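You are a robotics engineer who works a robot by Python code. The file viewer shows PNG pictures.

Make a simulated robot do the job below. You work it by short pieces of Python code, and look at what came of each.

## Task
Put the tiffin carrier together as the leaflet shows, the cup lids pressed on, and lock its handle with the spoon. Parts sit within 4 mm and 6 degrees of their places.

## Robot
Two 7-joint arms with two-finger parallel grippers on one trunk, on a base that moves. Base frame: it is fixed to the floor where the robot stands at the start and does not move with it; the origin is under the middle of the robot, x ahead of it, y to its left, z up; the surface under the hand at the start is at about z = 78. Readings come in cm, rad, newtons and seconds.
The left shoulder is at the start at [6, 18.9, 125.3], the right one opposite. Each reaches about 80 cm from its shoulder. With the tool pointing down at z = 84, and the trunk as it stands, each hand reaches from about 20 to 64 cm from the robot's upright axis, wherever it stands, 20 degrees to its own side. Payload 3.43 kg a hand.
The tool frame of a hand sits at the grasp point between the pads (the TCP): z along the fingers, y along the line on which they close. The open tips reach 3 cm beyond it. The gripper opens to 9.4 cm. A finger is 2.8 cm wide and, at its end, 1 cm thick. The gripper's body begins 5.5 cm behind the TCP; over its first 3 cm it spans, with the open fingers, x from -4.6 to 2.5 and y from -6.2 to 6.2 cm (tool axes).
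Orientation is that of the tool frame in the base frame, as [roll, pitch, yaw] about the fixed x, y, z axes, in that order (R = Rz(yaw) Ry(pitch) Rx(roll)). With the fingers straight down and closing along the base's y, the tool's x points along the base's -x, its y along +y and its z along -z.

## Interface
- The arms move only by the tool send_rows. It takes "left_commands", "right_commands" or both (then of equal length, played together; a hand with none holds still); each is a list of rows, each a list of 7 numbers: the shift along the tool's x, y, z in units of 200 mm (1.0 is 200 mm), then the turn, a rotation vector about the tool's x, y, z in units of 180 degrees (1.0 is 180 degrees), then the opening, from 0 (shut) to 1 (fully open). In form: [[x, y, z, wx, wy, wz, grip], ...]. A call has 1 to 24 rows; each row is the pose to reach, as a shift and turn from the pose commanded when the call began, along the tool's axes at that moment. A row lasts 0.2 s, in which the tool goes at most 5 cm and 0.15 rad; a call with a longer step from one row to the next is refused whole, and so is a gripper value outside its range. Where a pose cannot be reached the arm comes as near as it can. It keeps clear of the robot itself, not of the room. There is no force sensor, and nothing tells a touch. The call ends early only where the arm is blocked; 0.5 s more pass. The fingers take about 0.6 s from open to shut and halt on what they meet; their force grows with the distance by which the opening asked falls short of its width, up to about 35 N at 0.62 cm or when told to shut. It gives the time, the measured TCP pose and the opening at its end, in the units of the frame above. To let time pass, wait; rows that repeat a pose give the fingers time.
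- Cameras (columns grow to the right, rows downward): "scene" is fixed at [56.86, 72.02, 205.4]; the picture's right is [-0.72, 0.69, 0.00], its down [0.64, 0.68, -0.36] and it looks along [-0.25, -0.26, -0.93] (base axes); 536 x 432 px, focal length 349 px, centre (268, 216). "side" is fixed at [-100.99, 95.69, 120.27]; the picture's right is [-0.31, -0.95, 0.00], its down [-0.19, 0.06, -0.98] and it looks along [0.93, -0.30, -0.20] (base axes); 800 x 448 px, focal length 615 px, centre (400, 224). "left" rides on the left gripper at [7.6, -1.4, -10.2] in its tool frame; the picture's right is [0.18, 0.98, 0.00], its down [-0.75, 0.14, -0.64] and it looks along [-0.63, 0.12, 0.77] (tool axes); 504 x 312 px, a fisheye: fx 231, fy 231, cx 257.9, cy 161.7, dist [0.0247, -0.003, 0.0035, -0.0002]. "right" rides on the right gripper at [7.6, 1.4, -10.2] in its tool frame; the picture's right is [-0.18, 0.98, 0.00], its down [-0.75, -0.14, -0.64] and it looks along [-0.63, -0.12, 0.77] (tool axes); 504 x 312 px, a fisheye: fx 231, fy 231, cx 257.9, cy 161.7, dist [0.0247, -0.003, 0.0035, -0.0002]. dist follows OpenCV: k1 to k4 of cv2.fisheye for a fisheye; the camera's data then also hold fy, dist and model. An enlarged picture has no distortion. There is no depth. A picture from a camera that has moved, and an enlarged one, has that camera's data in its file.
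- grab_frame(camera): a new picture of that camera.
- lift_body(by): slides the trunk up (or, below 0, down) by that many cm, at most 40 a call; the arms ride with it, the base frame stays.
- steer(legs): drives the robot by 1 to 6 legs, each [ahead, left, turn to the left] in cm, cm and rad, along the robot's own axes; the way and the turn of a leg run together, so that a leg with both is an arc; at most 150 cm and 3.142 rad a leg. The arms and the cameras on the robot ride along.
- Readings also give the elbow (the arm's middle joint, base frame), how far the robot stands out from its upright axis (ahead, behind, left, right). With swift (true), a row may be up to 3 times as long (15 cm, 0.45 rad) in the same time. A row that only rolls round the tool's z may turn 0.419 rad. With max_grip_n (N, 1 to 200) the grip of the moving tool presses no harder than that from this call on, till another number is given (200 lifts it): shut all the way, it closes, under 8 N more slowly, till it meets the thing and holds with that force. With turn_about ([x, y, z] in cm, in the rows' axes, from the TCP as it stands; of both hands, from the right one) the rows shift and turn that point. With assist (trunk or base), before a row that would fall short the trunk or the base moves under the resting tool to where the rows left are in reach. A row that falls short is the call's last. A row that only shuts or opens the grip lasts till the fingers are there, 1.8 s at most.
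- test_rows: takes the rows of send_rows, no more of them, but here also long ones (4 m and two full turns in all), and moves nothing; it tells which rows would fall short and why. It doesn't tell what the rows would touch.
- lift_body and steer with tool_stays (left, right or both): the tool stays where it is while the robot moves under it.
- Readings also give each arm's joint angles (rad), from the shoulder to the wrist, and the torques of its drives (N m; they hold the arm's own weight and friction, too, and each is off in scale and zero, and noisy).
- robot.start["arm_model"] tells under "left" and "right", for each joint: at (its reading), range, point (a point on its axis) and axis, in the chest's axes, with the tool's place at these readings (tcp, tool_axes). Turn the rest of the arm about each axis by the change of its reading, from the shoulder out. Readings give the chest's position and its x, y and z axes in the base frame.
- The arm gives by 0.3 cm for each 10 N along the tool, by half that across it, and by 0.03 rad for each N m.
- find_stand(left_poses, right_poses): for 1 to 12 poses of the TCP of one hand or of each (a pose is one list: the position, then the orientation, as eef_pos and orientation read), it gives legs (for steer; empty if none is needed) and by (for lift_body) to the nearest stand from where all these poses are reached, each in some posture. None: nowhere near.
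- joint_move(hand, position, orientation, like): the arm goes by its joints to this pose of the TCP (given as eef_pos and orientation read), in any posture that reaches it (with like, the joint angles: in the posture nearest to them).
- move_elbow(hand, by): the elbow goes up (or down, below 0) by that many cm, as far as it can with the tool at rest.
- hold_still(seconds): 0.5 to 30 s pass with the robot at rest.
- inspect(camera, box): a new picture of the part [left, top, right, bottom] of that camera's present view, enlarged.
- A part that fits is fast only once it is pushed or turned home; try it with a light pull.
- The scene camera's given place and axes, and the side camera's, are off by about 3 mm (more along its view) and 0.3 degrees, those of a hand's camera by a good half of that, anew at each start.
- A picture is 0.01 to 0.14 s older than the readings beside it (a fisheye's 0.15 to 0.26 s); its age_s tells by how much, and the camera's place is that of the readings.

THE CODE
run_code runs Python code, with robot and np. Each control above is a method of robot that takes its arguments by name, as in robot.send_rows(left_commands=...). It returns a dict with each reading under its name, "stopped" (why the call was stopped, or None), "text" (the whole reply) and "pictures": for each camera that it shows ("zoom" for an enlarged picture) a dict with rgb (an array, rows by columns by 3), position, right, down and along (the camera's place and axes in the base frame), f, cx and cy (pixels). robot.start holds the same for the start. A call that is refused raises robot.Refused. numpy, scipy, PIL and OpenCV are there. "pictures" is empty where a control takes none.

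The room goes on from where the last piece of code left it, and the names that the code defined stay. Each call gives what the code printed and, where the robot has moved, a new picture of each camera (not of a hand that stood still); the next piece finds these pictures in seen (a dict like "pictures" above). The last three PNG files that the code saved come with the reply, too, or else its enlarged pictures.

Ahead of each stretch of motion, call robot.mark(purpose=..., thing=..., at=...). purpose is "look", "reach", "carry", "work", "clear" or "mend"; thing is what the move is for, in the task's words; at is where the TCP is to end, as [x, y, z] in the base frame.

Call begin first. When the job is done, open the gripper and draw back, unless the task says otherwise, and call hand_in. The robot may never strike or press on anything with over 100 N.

Request:
begin()

```text
The code runs in /workdir/runs/start0.
time_s: 0.0
left_eef_pos: [25.42, 36.56, 106.97]
left_orientation: [-3.141, -0.002, 3.141]
left_finger_gap: 9.38
left_joint angles: [0.738, 0.035, 0.634, 2.105, 0.0, 0.368, -0.738]
left_joint torques: [0.38, -7.83, -6.75, -2.6, 0.0, 0.01, -0.13]
left_elbow: [15.89, 27.79, 151.61]
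right_eef_pos: [35.05, 1.75, 109.86]
right_orientation: [-3.14, -0.002, 3.141]
right_finger_gap: 9.39
right_joint angles: [-0.618, 0.421, 0.152, 2.004, 0.0, 0.567, 0.618]
right_joint torques: [-0.06, -15.24, -5.72, -4.78, 0.0, 0.1, 0.0]
right_elbow: [20.72, -8.7, 151.19]
trunk travel left (down, up): [-82.5, 16.5]
robot x, y, heading: [0.46, 0.09, 0.001]
stands out: [40.5, 23.0, 42.8, 27.9]
chest position: [0.14, 0.21, 125.33]
chest axes: [[1.0, 0.0, -0.0009], [0.0, 1.0, -0.0011], [0.0009, 0.0011, 1.0]]
at 0 s; pictures: scene, right, left, side
```

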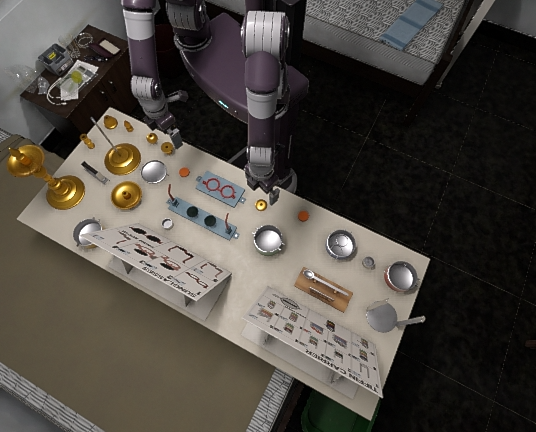

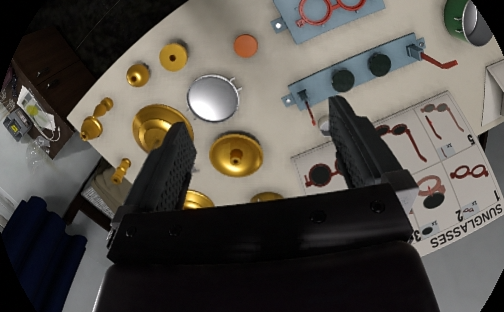

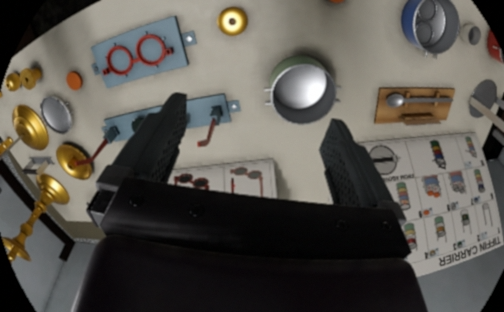

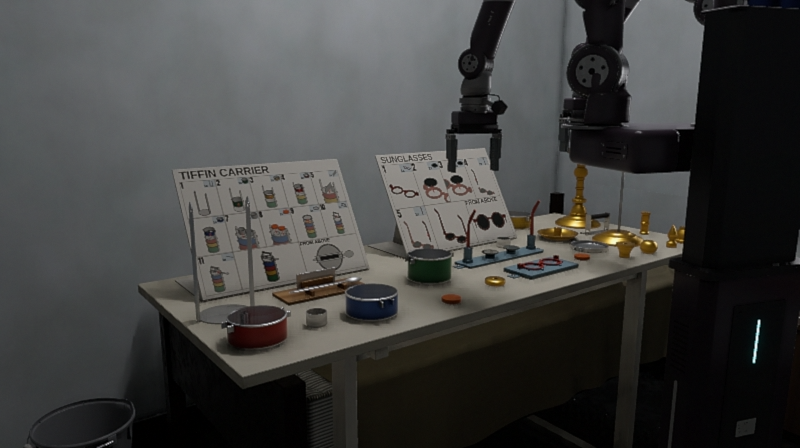

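```python
from PIL import Image
import cv2
def sv(p,name):
    Image.fromarray(p['rgb']).save(name)
r=robot.inspect(camera='side',box=[165,150,375,305]); print(r['text'], r['pictures'].keys()); z=r['pictures']['zoom']; print(z['rgb'].shape); sv(z,'a.png')
r=robot.inspect(camera='scene',box=[235,275,395,405]); z=r['pictures']['zoom']; sv(z,'b.png');print(z['rgb'].shape)
print(robot.start['arm_model'])
print(robot.start.keys())
```

```text
2.89 times; it has an f, cx and cy of its own dict_keys(['zoom'])
(448, 800, 3)
(432, 536, 3)
{'left': {'at': [0.7381, 0.03438, 0.63408, 2.10452, -0.00017, 0.36861, -0.7381], 'range': [[-2.25147, 2.25147], [-0.31416, 2.70526], [-0.45379, 1.65806], [0.03491, 2.56563], [-2.86234, 2.86234], [-2.00713, 0.95993], [-3.00197, 3.00197]], 'point': [[5.9, 18.76, -9.93], [5.89, 18.75, 0.07], [6.28, 19.1, 15.93], [15.56, 27.54, 26.26], [20.27, 31.82, 19.45], [25.18, 36.3, 2.3], [25.19, 36.31, -4.7]], 'axis': [[-0.0009, -0.0011, 1.0], [-0.6729, 0.7397, 0.0002], [-0.6729, 0.7397, 0.0002], [-0.6729, 0.7397, 0.0002], [-0.2674, -0.2435, 0.9323], [-0.6728, 0.7398, 0.0003], [-0.0008, -0.0011, 1.0]], 'slides': [False, False, False, False, False, False, False], 'tcp': [25.2, 36.32, -18.2], 'tool_axes': [[-1.0, 0.0, -0.0008], [0.0, 1.0, 0.0011], [0.0008, 0.0011, -1.0]]}, 'right': {'at': [-0.61854, 0.42045, 0.15115, 2.00329, 0.0, 0.56671, 0.61837], 'range': [[-2.25147, 2.25147], [-0.31416, 2.70526], [-0.45379, 1.65806], [0.03491, 2.56563], [-2.86234, 2.86234], [-2.00713, 0.95993], [-3.00197, 3.00197]], 'point': [[5.9, -19.01, -9.98], [5.89, -19.02, 0.02], [11.16, -15.28, 14.53], [20.52, -8.62, 26.02], [26.69, -4.22, 20.59], [34.75, 1.52, 5.08], [34.76, 1.53, -1.92]], 'axis': [[0.0009, 0.0011, -1.0], [-0.5798, 0.8147, 0.0004], [-0.5798, 0.8147, 0.0004], [-0.5798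, 0.8147, 0.0004], [0.4382, 0.3122, -0.8429], [-0.5798, 0.8147, 0.0003], [0.0009, 0.001, -1.0]], 'slides': [False, False, False, False, False, False, False], 'tcp': [34.77, 1.54, -15.42], 'tool_axes': [[-1.0, -0.0001, -0.0009], [-0.0001, 1.0, 0.001], [0.0009, 0.001, -1.0]]}}
dict_keys(['stopped', 'text', 'time_s', 'left_eef_pos', 'left_orientation', 'left_finger_gap', 'left_joint angles', 'left_joint torques', 'left_elbow', 'right_eef_pos', 'right_orientation', 'right_finger_gap', 'right_joint angles', 'right_joint torques', 'right_elbow', 'trunk travel left (down, up)', 'robot x, y, heading', 'stands out', 'chest position', 'chest axes', 'pictures', 'arm_model'])
at 0 s; pictures: a.png, b.png
```

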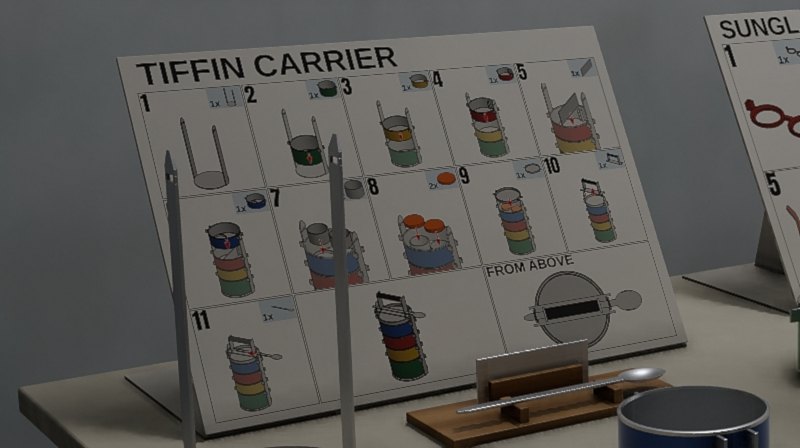

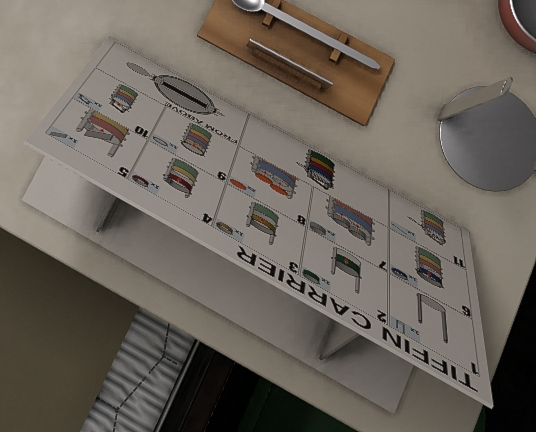

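```python
def zoom(cam,box,name=None,up=1):
    r=robot.inspect(camera=cam,box=box); z=r['pictures']['zoom']
    if name:
        im=Image.fromarray(z['rgb'])
        if up!=1: im=im.resize((int(im.width*up),int(im.height*up)),Image.BICUBIC)
        im.save(name)
    return z
z=zoom('side',[170,168,275,228],'a.png',1.5)
z=zoom('side',[250,163,355,223],'b.png',1.5)
z=zoom('side',[180,205,285,265],'c.png',1.5)
```

```text
at 0 s; pictures: a.png, b.png, c.png
```

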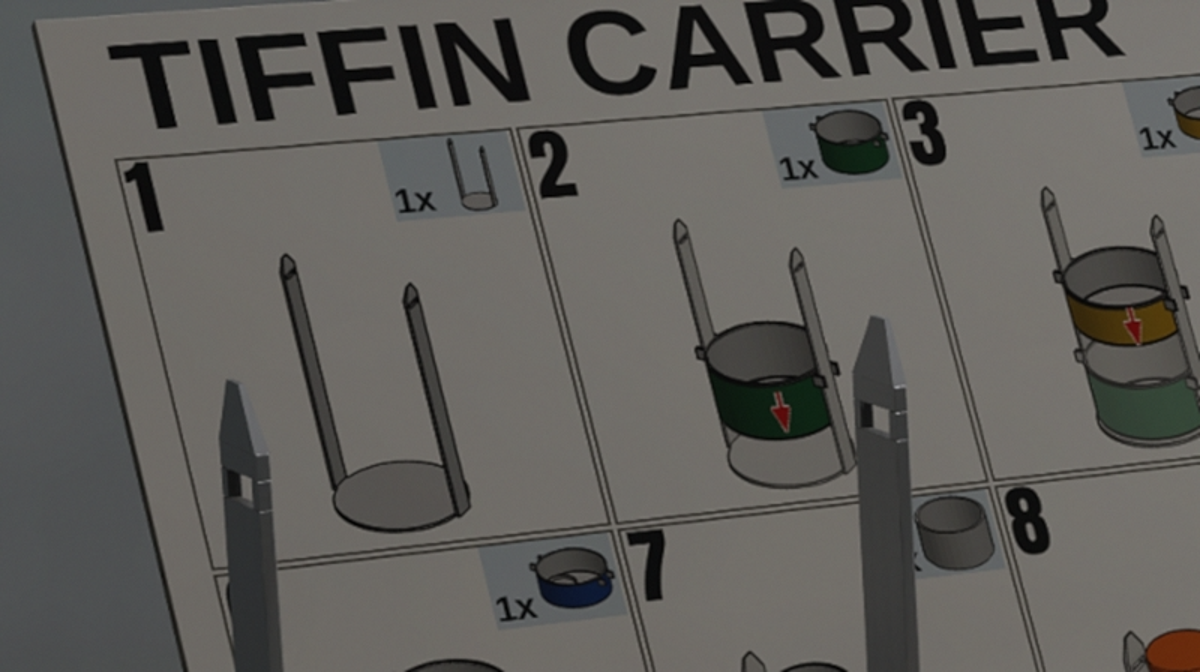

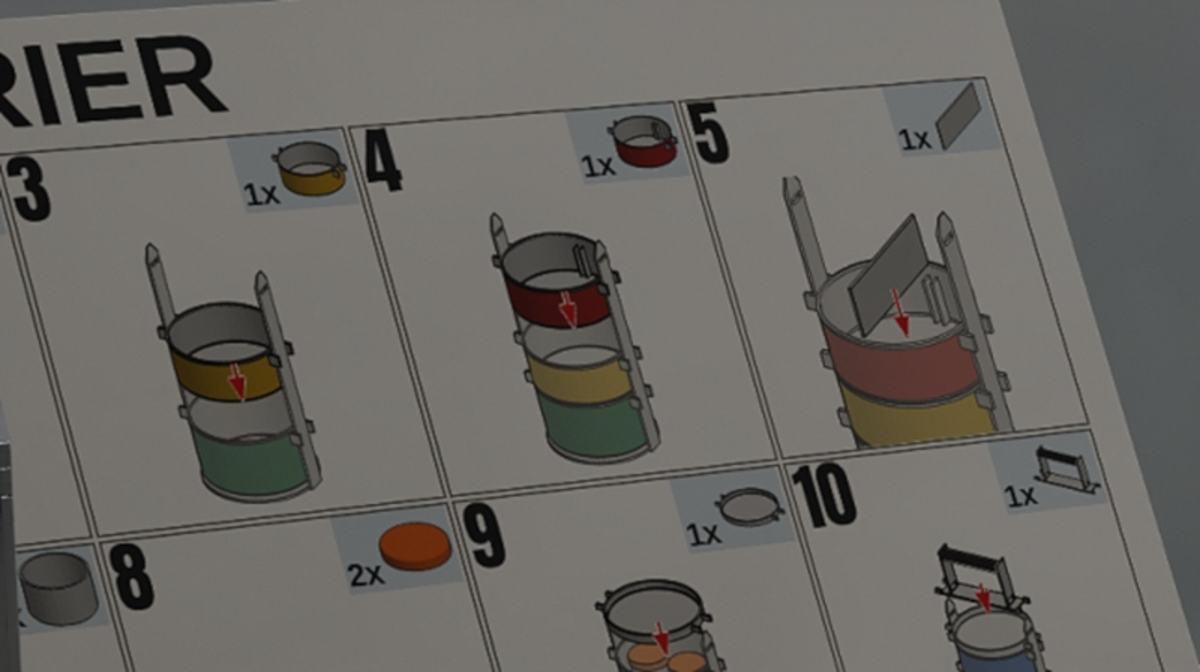

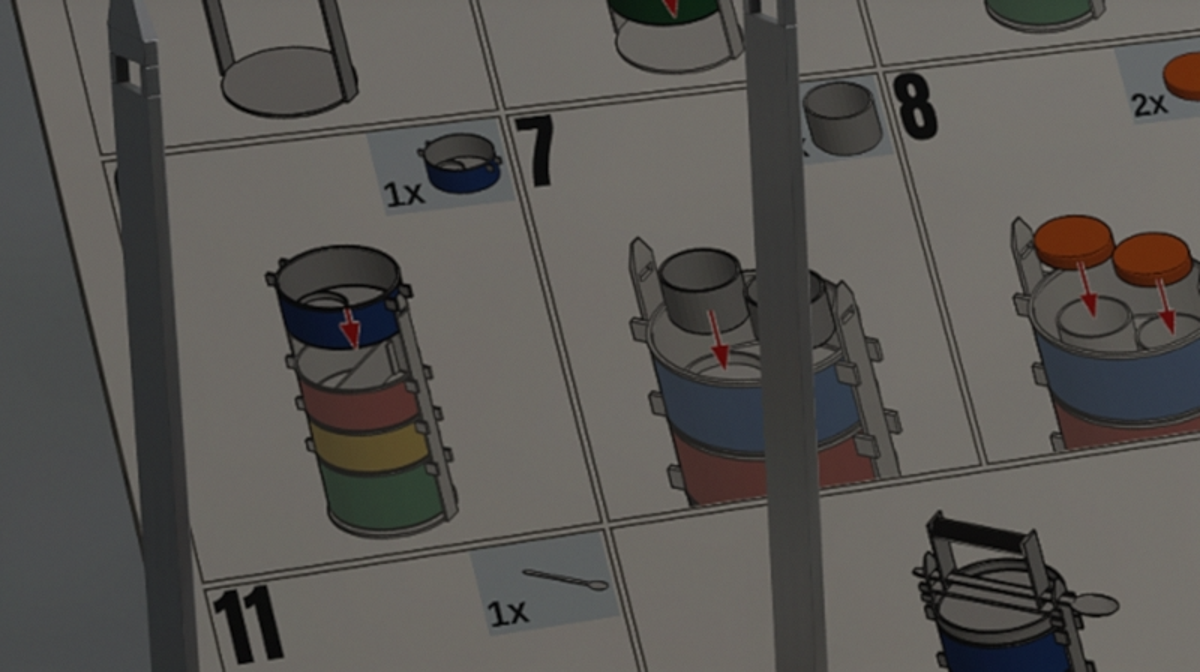

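```python
z=zoom('side',[260,198,365,258],'a.png',1.5)
z=zoom('side',[185,240,290,300],'b.png',1.5)
z=zoom('side',[260,235,365,295],'c.png',1.5)
```

```text
at 0 s; pictures: a.png, b.png, c.png
```

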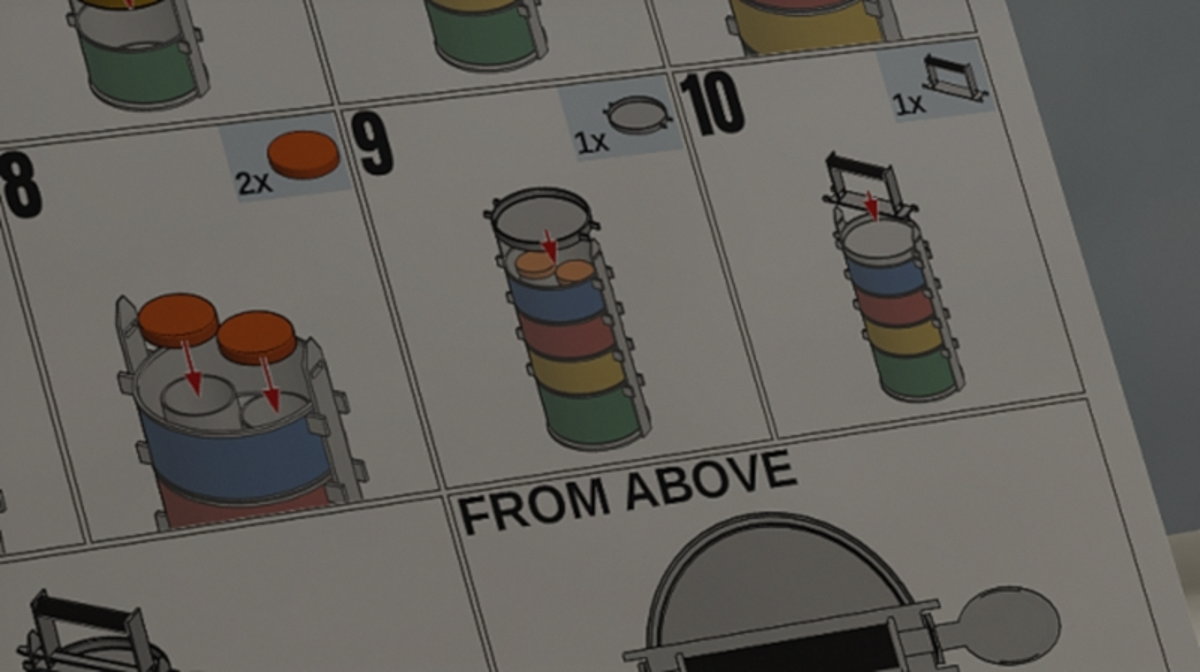

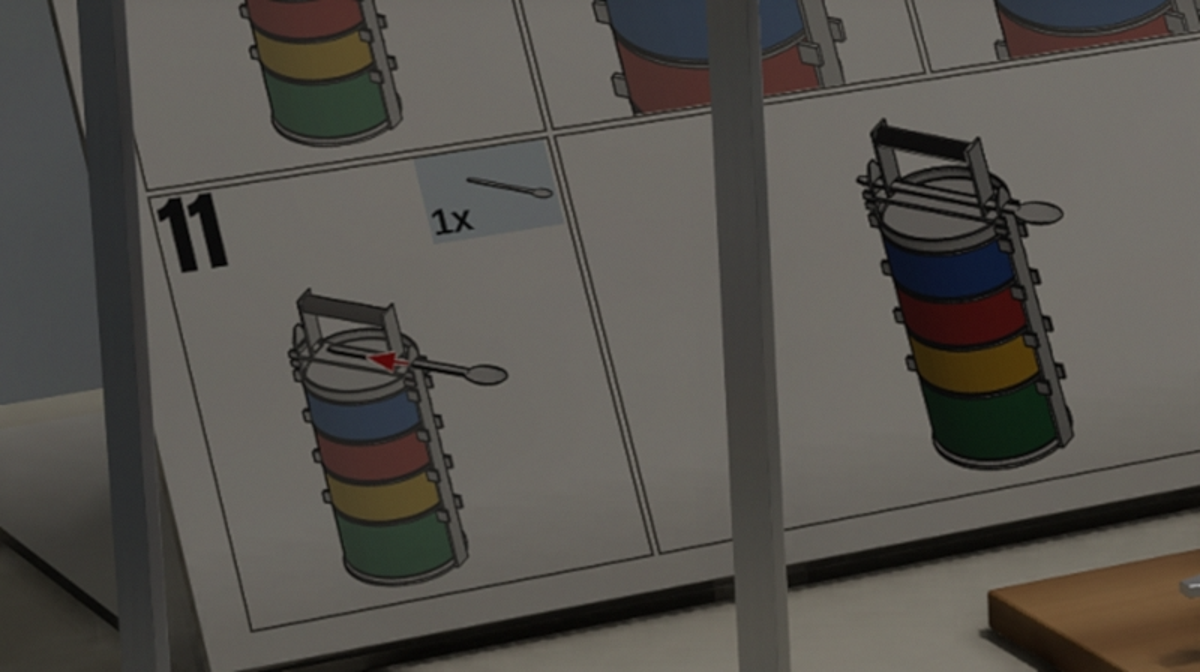

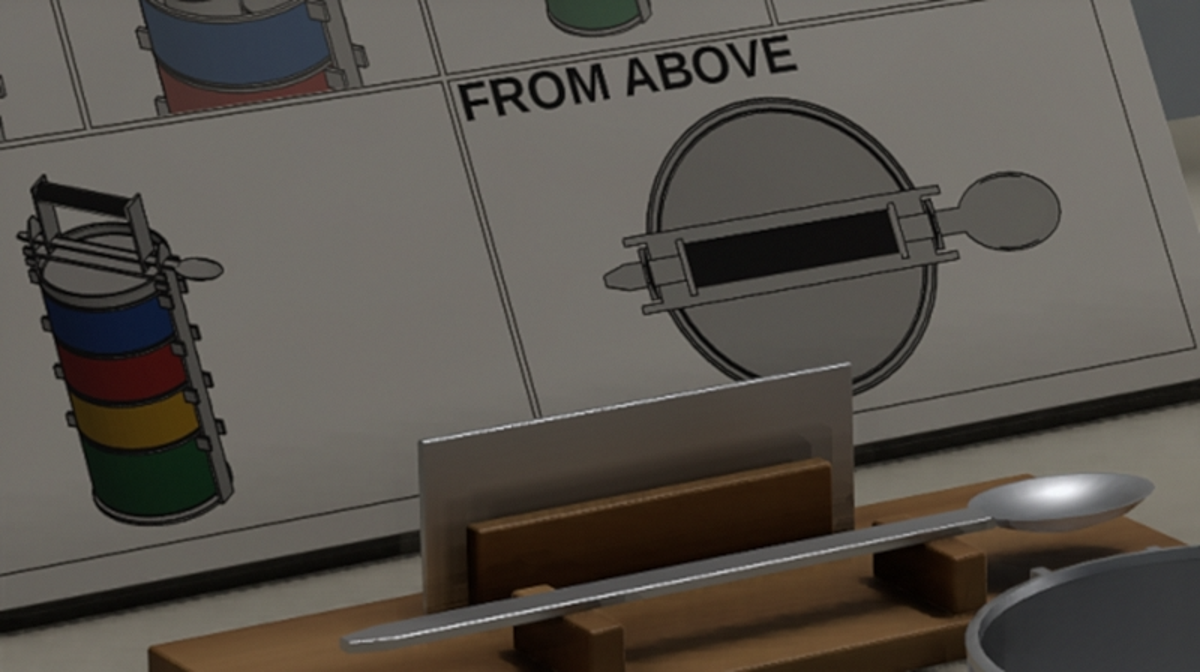

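```python
z=zoom('scene',[315,215,440,340],'a.png',2)
z=zoom('scene',[225,175,360,315],'b.png',2)
z=zoom('scene',[60,130,210,260],'c.png',2)
```

```text
at 0 s; pictures: a.png, b.png, c.png
```

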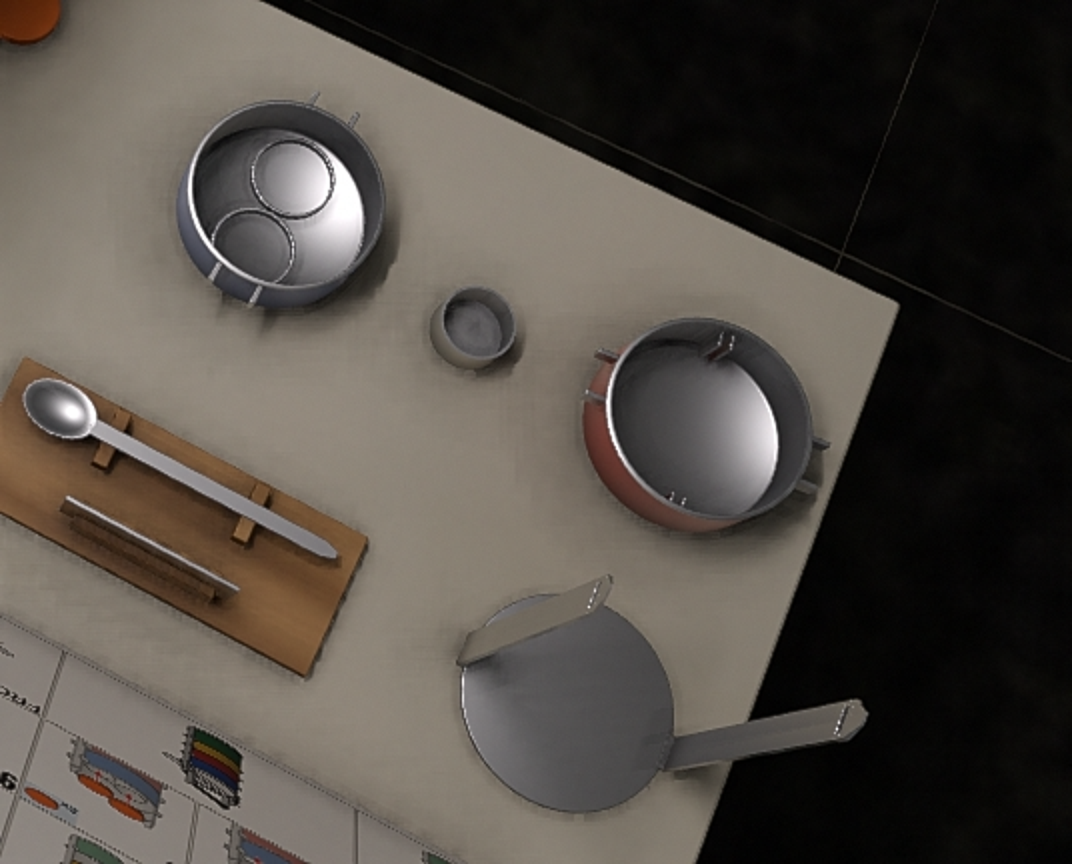

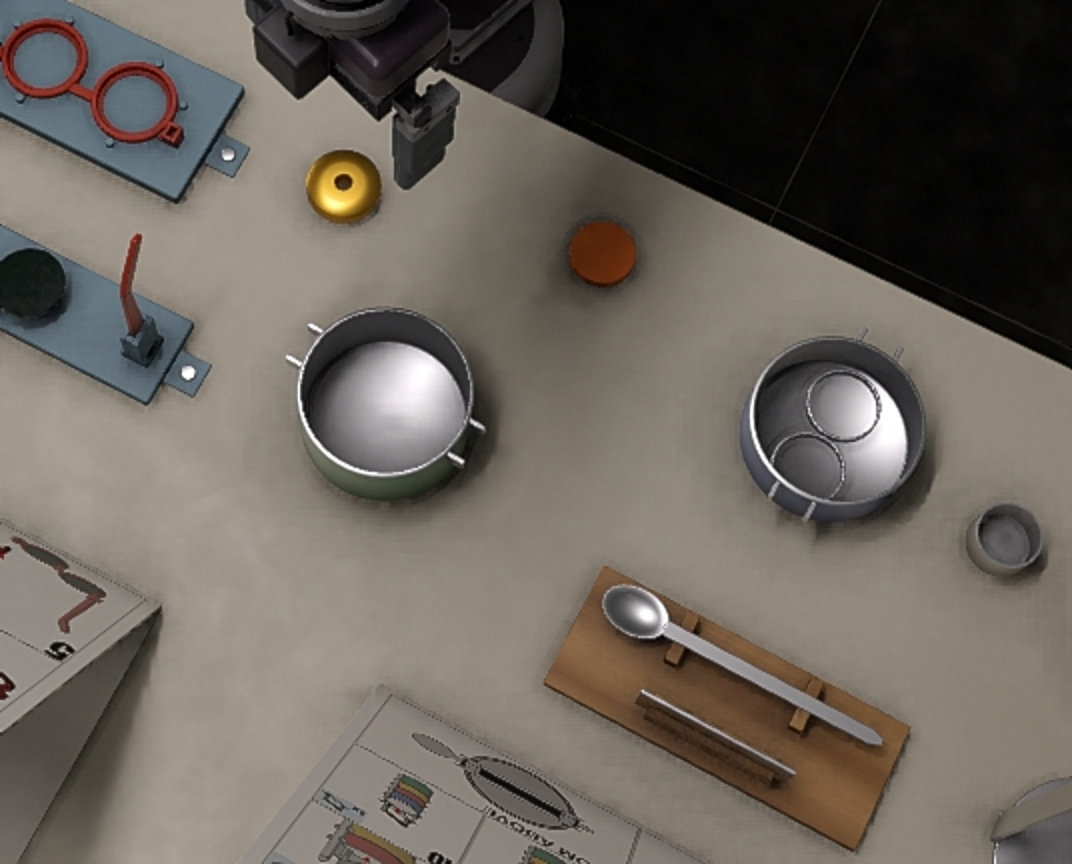

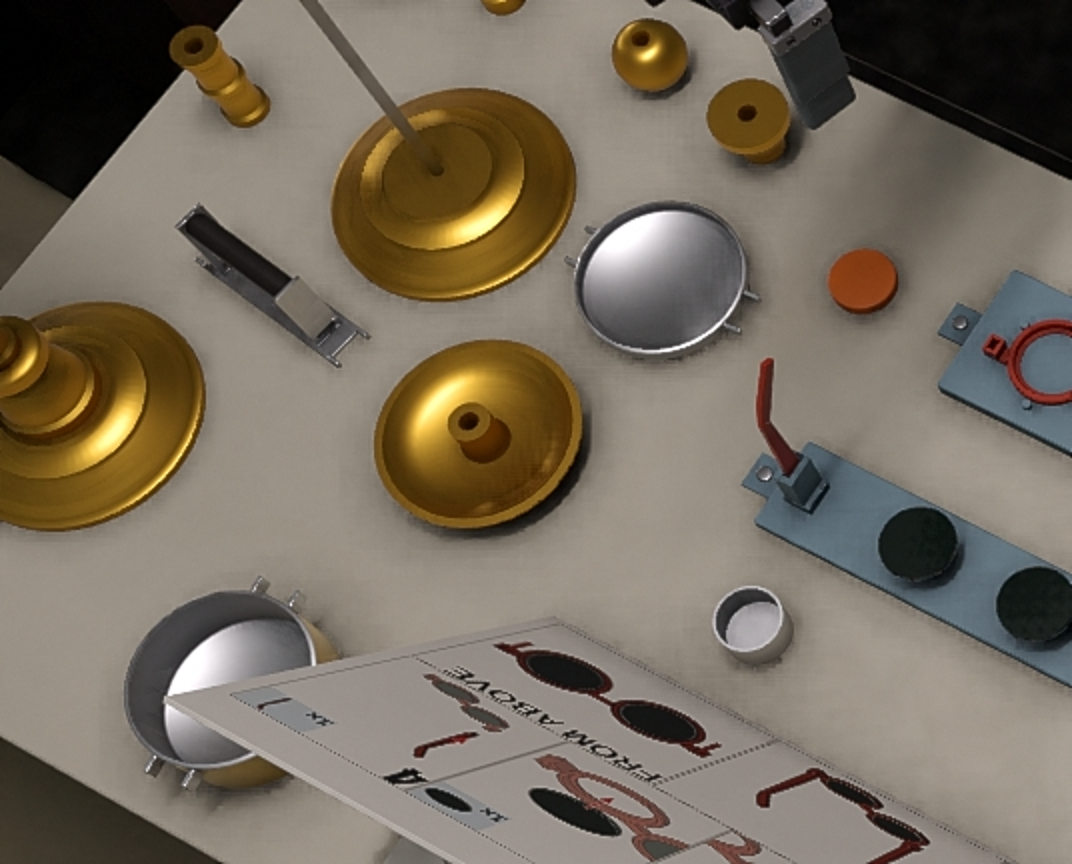

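```python
z=zoom('side',[170,190,420,360],'a.png',1.5)
z=zoom('side',[380,220,560,320],'b.png',1.5)
z=zoom('side',[495,190,690,290],'c.png',1.5)
```

```text
at 0 s; pictures: a.png, b.png, c.png
```

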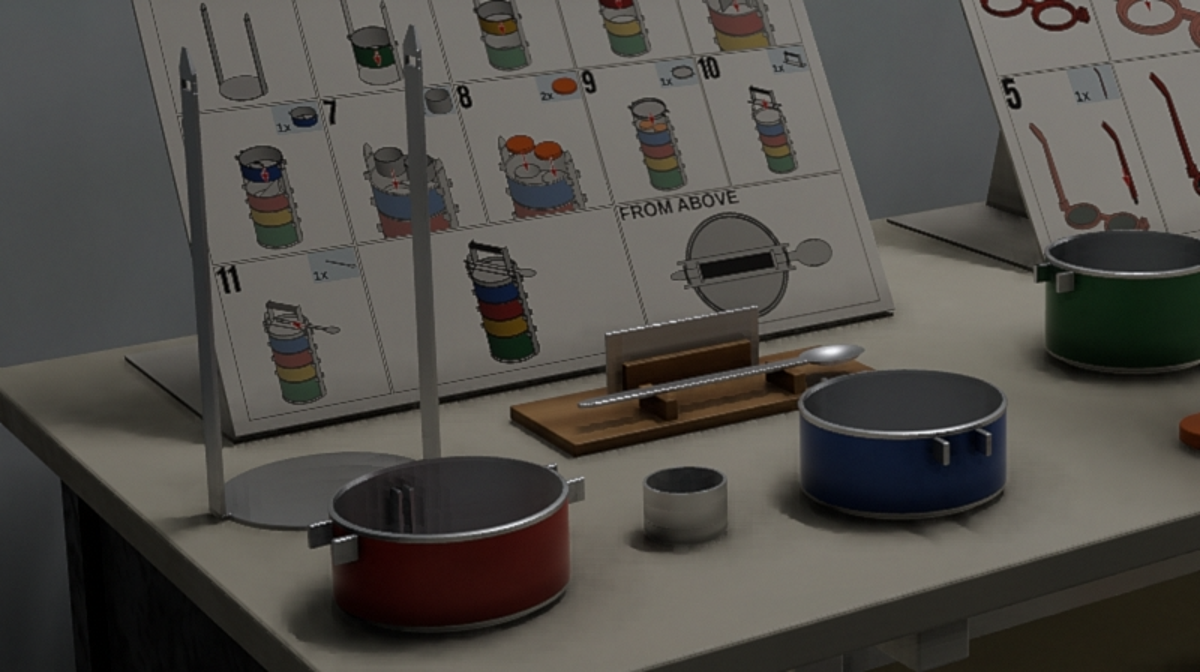

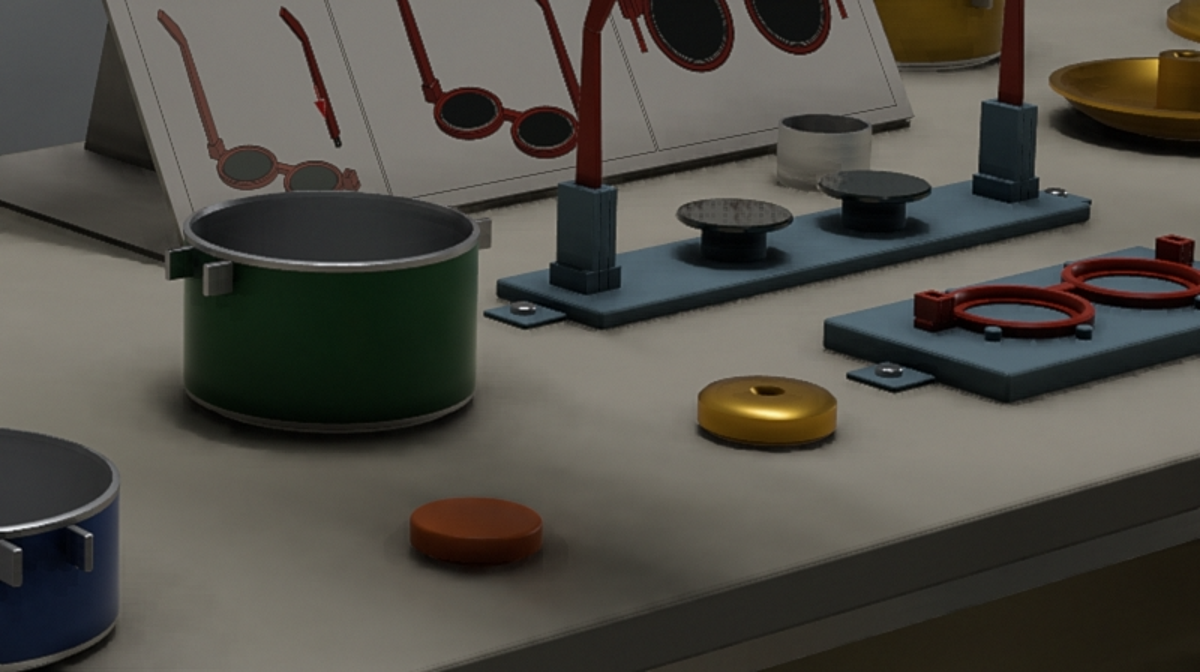

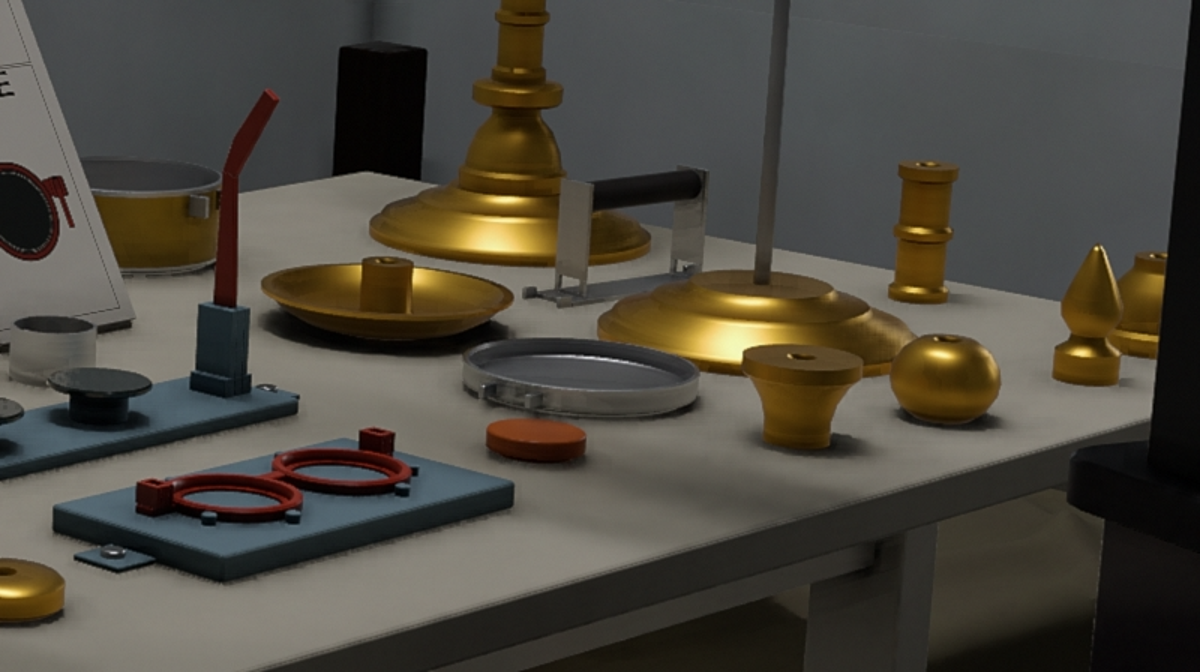

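```python
from scipy.spatial.transform import Rotation as Rot
from scipy.optimize import least_squares
np.set_printoptions(precision=2,suppress=True,linewidth=150)
S0=robot.start['pictures']
print({k:[(kk,vv) for kk,vv in v.items() if kk!='rgb'] for k,v in S0.items()})
def camR(p): return np.array([p['right'],p['down'],p['along']],float).T
def ray(p,u,v):
    x=(u-p['cx'])/p['f']; y=(v-p['cy'])/p.get('fy',p['f'])
    if p.get('dist') is not None and np.any(p['dist']):
        k=p['dist']; rd=np.hypot(x,y); th=rd
        for i in range(20):
            th=rd/(1+k[0]*th**2+k[1]*th**4+k[2]*th**6+k[3]*th**8)
        d=np.array([x/max(rd,1e-9)*np.sin(th),y/max(rd,1e-9)*np.sin(th),np.cos(th)])
    else: d=np.array([x,y,1.0])
    d=camR(p)@d
    return np.array(p['position'],float),d/np.linalg.norm(d)
def proj(p,P):
    P=np.atleast_2d(np.array(P,float)); q=(P-np.array(p['position']))@camR(p)
    if p.get('dist') is not None and np.any(p['dist']):
        k=p['dist']; r=np.hypot(q[:,0],q[:,1]); th=np.arctan2(r,q[:,2]); rd=th*(1+k[0]*th**2+k[1]*th**4+k[2]*th**6+k[3]*th**8)
        x=q[:,0]/np.maximum(r,1e-9)*rd; y=q[:,1]/np.maximum(r,1e-9)*rd
    else: x=q[:,0]/q[:,2]; y=q[:,1]/q[:,2]
    return np.stack([x*p['f']+p['cx'],y*p.get('fy',p['f'])+p['cy']],1)
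def onz(p,u,v,z):
    o,d=ray(p,u,v); return o+d*(z-o[2])/d[2]
def tri(*obs):
    A=np.zeros((3,3));b=np.zeros(3);rs=[]
    for p,u,v in obs:
        o,d=ray(p,u,v); M=np.eye(3)-np.outer(d,d); A+=M;b+=M@o;rs.append((o,M))
    X=np.linalg.solve(A,b); return X,[round(float(np.linalg.norm(M@(X-o))),2) for o,M in rs]
sc=S0['scene'];sd=S0['side']
for n,(u,v) in dict(c1=(430,259),c2=(374,419),c3=(17,218),c4=(110,106)).items(): print(n,onz(sc,u,v,78))
print(tri((sc,430,259),(sd,243,378)),tri((sc,374,419),(sd,138,284)))
for n,(u,v,zz) in dict(frame=(381,317,78),red=(402,277,83),blue=(341,243,83),green=(268,239,84),cup1=(369,262,81),lid1=(303,216,79),lid2=(184,172,79),cup2=(167,223,81),top=(154,171,79),yellow=(88,233,83),handle=(95,172,80),spoon=(325,282,80)).items(): print(n,onz(sc,u,v,zz))
```

```text
{'scene': [('position', array([ 56.86,  72.02, 205.4 ])), ('right', array([-0.72,  0.69,  0.  ])), ('down', array([ 0.64,  0.68, -0.36])), ('along', array([-0.25, -0.26, -0.93])), ('f', 348.7), ('cx', 268.0), ('cy', 216.0), ('age_s', 0.105)], 'right': [('position', array([ 27.32,   3.25, 119.84])), ('right', array([ 0.19,  0.98, -0.  ])), ('down', array([ 0.75, -0.14,  0.64])), ('along', array([ 0.63, -0.12, -0.77])), ('f', 231.0), ('cx', 257.9), ('cy', 161.7), ('fy', 231.0), ('dist', array([ 0.02, -0.  ,  0.  , -0.  ])), ('model', 'fisheye'), ('age_s', 0.223)], 'left': [('position', array([ 17.65,  35.12, 117.16])), ('right', array([-0.18,  0.98, -0.  ])), ('down', array([0.75, 0.14, 0.64])), ('along', array([ 0.63,  0.12, -0.77])), ('f', 231.0), ('cx', 257.9), ('cy', 161.7), ('fy', 231.0), ('dist', array([ 0.02, -0.  ,  0.  , -0.  ])), ('model', 'fisheye'), ('age_s', 0.235)], 'side': [('position', array([-100.99,   95.69,  120.27])), ('right', array([-0.31, -0.95,  0.  ])), ('down',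 array([-0.19,  0.06, -0.98])), ('along', array([ 0.93, -0.3 , -0.2 ])), ('f', 615.4), ('cx', 400.0), ('cy', 224.0), ('age_s', 0.098)]}
c1 [-8.88 90.8  78.  ]
c2 [ 46.52 110.32  78.  ]
c3 [ 94.63 -30.44  78.  ]
c4 [ 37.82 -49.97  78.  ]
(array([-9.11, 91.07, 77.53]), [0.2, 0.2]) (array([ 46.52, 110.49,  78.17]), [0.21, 0.21])
frame [20.55 91.62 78.  ]
red [ 6.1  87.21 83.  ]
blue [12.39 64.   83.  ]
green [30.85 44.73 84.  ]
cup1 [ 9.64 75.73 81.  ]
lid1 [13.5  46.23 79.  ]
lid2 [34.89 -0.73 79.  ]
cup2 [53.57 13.04 81.  ]
top [43.48 -9.54 79.  ]
yellow [77.15 -3.   83.  ]
handle [ 61.16 -25.01  80.  ]
spoon [26.31 69.64 80.  ]
at 0 s; pictures: none, as the robot has not moved
```

```python
z1=zoom('side',[280,280,800,448],'a.png',1.5)
z2=zoom('scene',[110,0,340,220],'b.png',2)
z3=zoom('side',[420,0,800,230],'c.png',1.5)
```

```text
at 0 s; pictures: a.png, b.png, c.png
```

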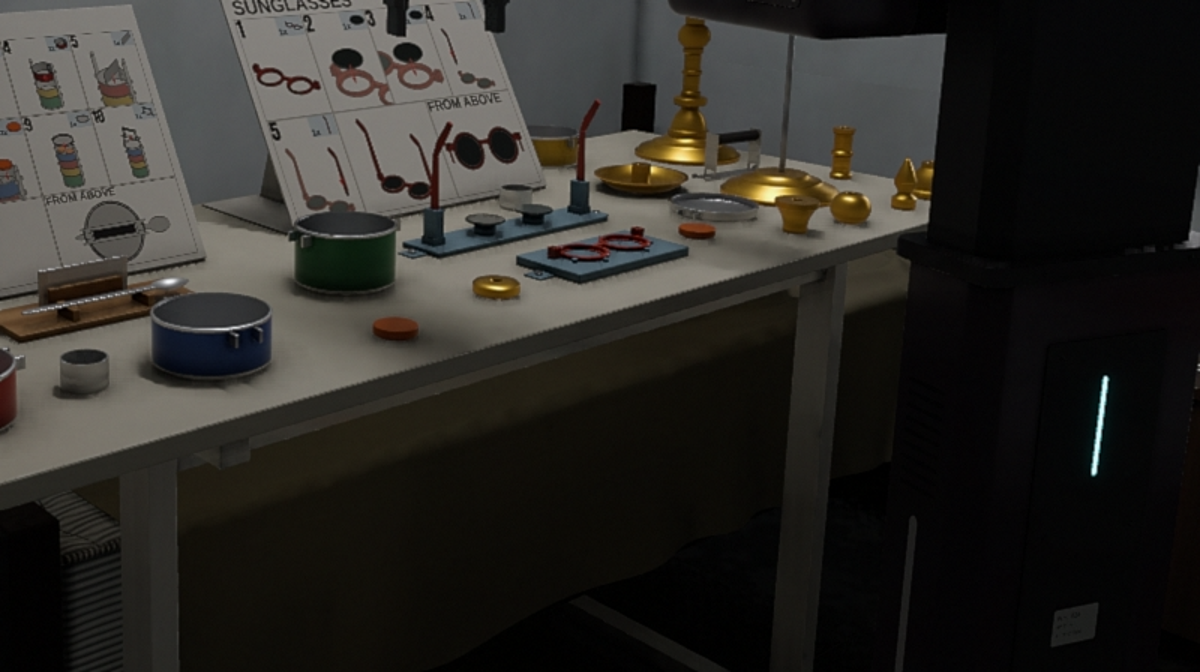

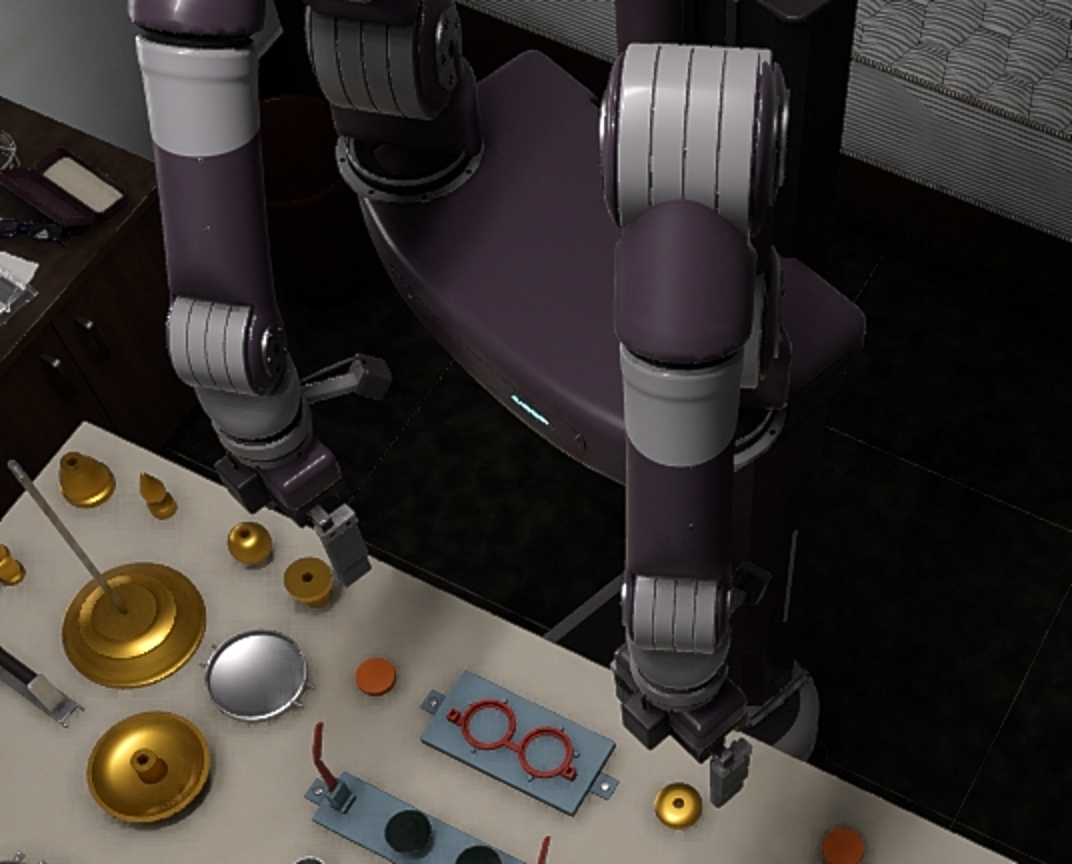

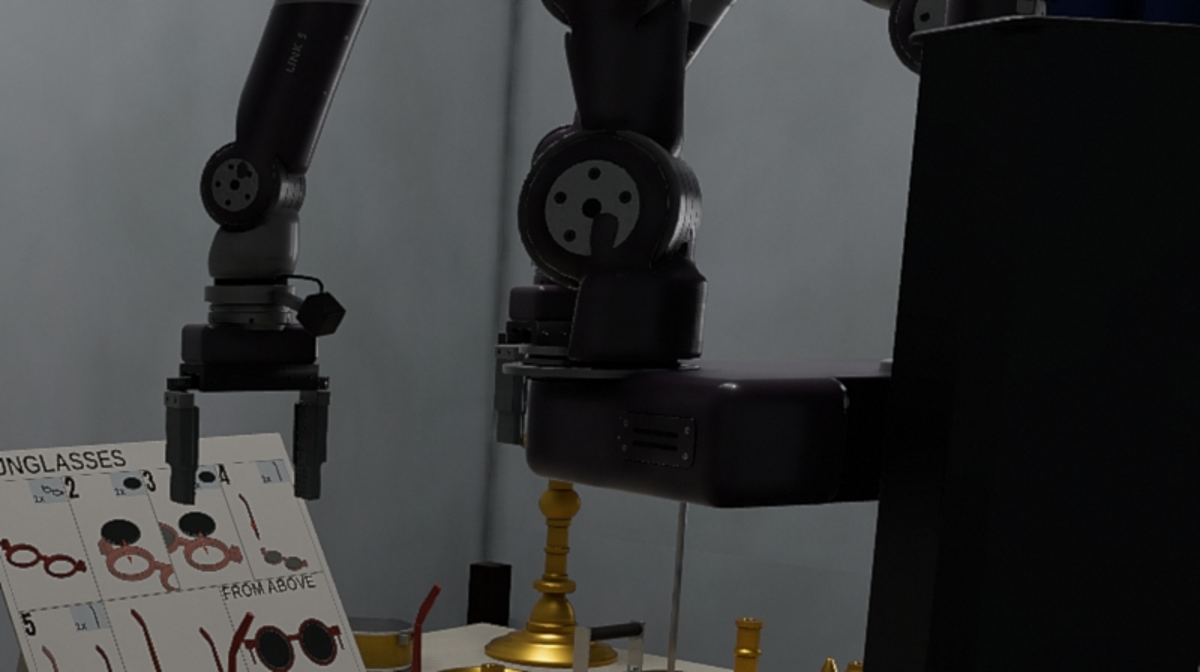

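```python
T0=np.array([-9.0,90.9]); e=np.array([37.82,-49.97])-np.array([-8.88,90.8]); e/=np.linalg.norm(e)
TA=np.array([-e[1],e[0]]); TB=-e; TH=np.arctan2(TA[1],TA[0]); print(TA,TB,np.degrees(TH))
def ab(P):
    P=np.array(P,float); d=P[:2]-T0; return np.r_[d@TA,d@TB,P[2:]]
def xy(a,b,z=None):
    p=T0+a*TA+b*TB; return p if z is None else np.r_[p,z]
def ona(p,u,v,a):
    o,d=ray(p,u,v); t=(a-ab(o)[0])/(d[:2]@TA); return o+t*d
for a in (2,5,8):
    print(a,[ab(ona(z1,u/1.5,v/1.5,a)) for u,v in [(120,480),(178,462),(845,265),(800,280)]])
print('foot',ab(onz(z1,570/1.5,598/1.5,3)),ab(onz(z1,720/1.5,670/1.5,3)),ab(onz(z1,570/1.5,598/1.5,20)),ab(onz(z1,720/1.5,670/1.5,20)))
print('base',[onz(z2,u/2,v/2,zz) for u,v,zz in [(818,715,10),(800,760,10),(545,640,15),(620,575,15)]])
print('bed',ab(onz(sc,305,45,30)),ab(onz(sc,440,95,30)),ab(onz(sc,485,5,30)))
print('cabinet',ab(onz(sc,130,42,70)),ab(onz(sc,60,112,70)), ab(onz(sc,135,110,0)))
print('robot',ab([0.46,0.09]))
zz=zoom('scene',[200,100,340,220]); im=(np.clip((zz['rgb']/255.)**0.45,0,1)*255).astype('uint8'); Image.fromarray(im).resize((1072,864)).save('a.png')
zz=robot.grab_frame(camera='scene')['pictures']['scene']; im=(np.clip((zz['rgb']/255.)**0.45,0,1)*255).astype('uint8'); Image.fromarray(im).resize((1072,864)).save('b.png')
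zz=robot.grab_frame(camera='side')['pictures']['side']; im=(np.clip((zz['rgb']/255.)**0.45,0,1)*255).astype('uint8'); Image.fromarray(im).resize((1200,672)).save('c.png')
```

```text
[0.95 0.31] [-0.31  0.95] 18.35309951019839
2 [array([  2.  , -16.6 ,  74.41]), array([  2. , -21.8,  74.5]), array([   2.  , -112.67,   74.84]), array([   2.  , -103.92,   74.6 ])]
5 [array([  5.  , -18.31,  72.84]), array([  5.  , -23.69,  72.93]), array([   5.  , -117.67,   73.29]), array([   5.  , -108.62,   73.04])]
8 [array([  8.  , -20.03,  71.27]), array([  8.  , -25.58,  71.37]), array([   8.  , -122.66,   71.73]), array([   8.  , -113.31,   71.48])]
foot [  56.09 -130.65    3.  ] [  28.51 -132.61    3.  ] [  35.52 -106.85   20.  ] [  11.94 -108.53   20.  ]
base [array([-23.6 ,  13.65,  10.  ]), array([-15.97,  17.22,  10.  ]), array([  0.34, -23.94,  15.  ]), array([-16.29, -24.58,  15.  ])]
bed [-121.87 -105.81   30.  ] [-124.36  -13.81   30.  ] [-214.66  -10.43   30.  ]
cabinet [ -40.68 -170.89   70.  ] [  10.35 -173.97   70.  ] [ -40.08 -197.77    0.  ]
robot [-19.61 -89.17]
at 0 s; pictures: a.png, b.png, c.png
```

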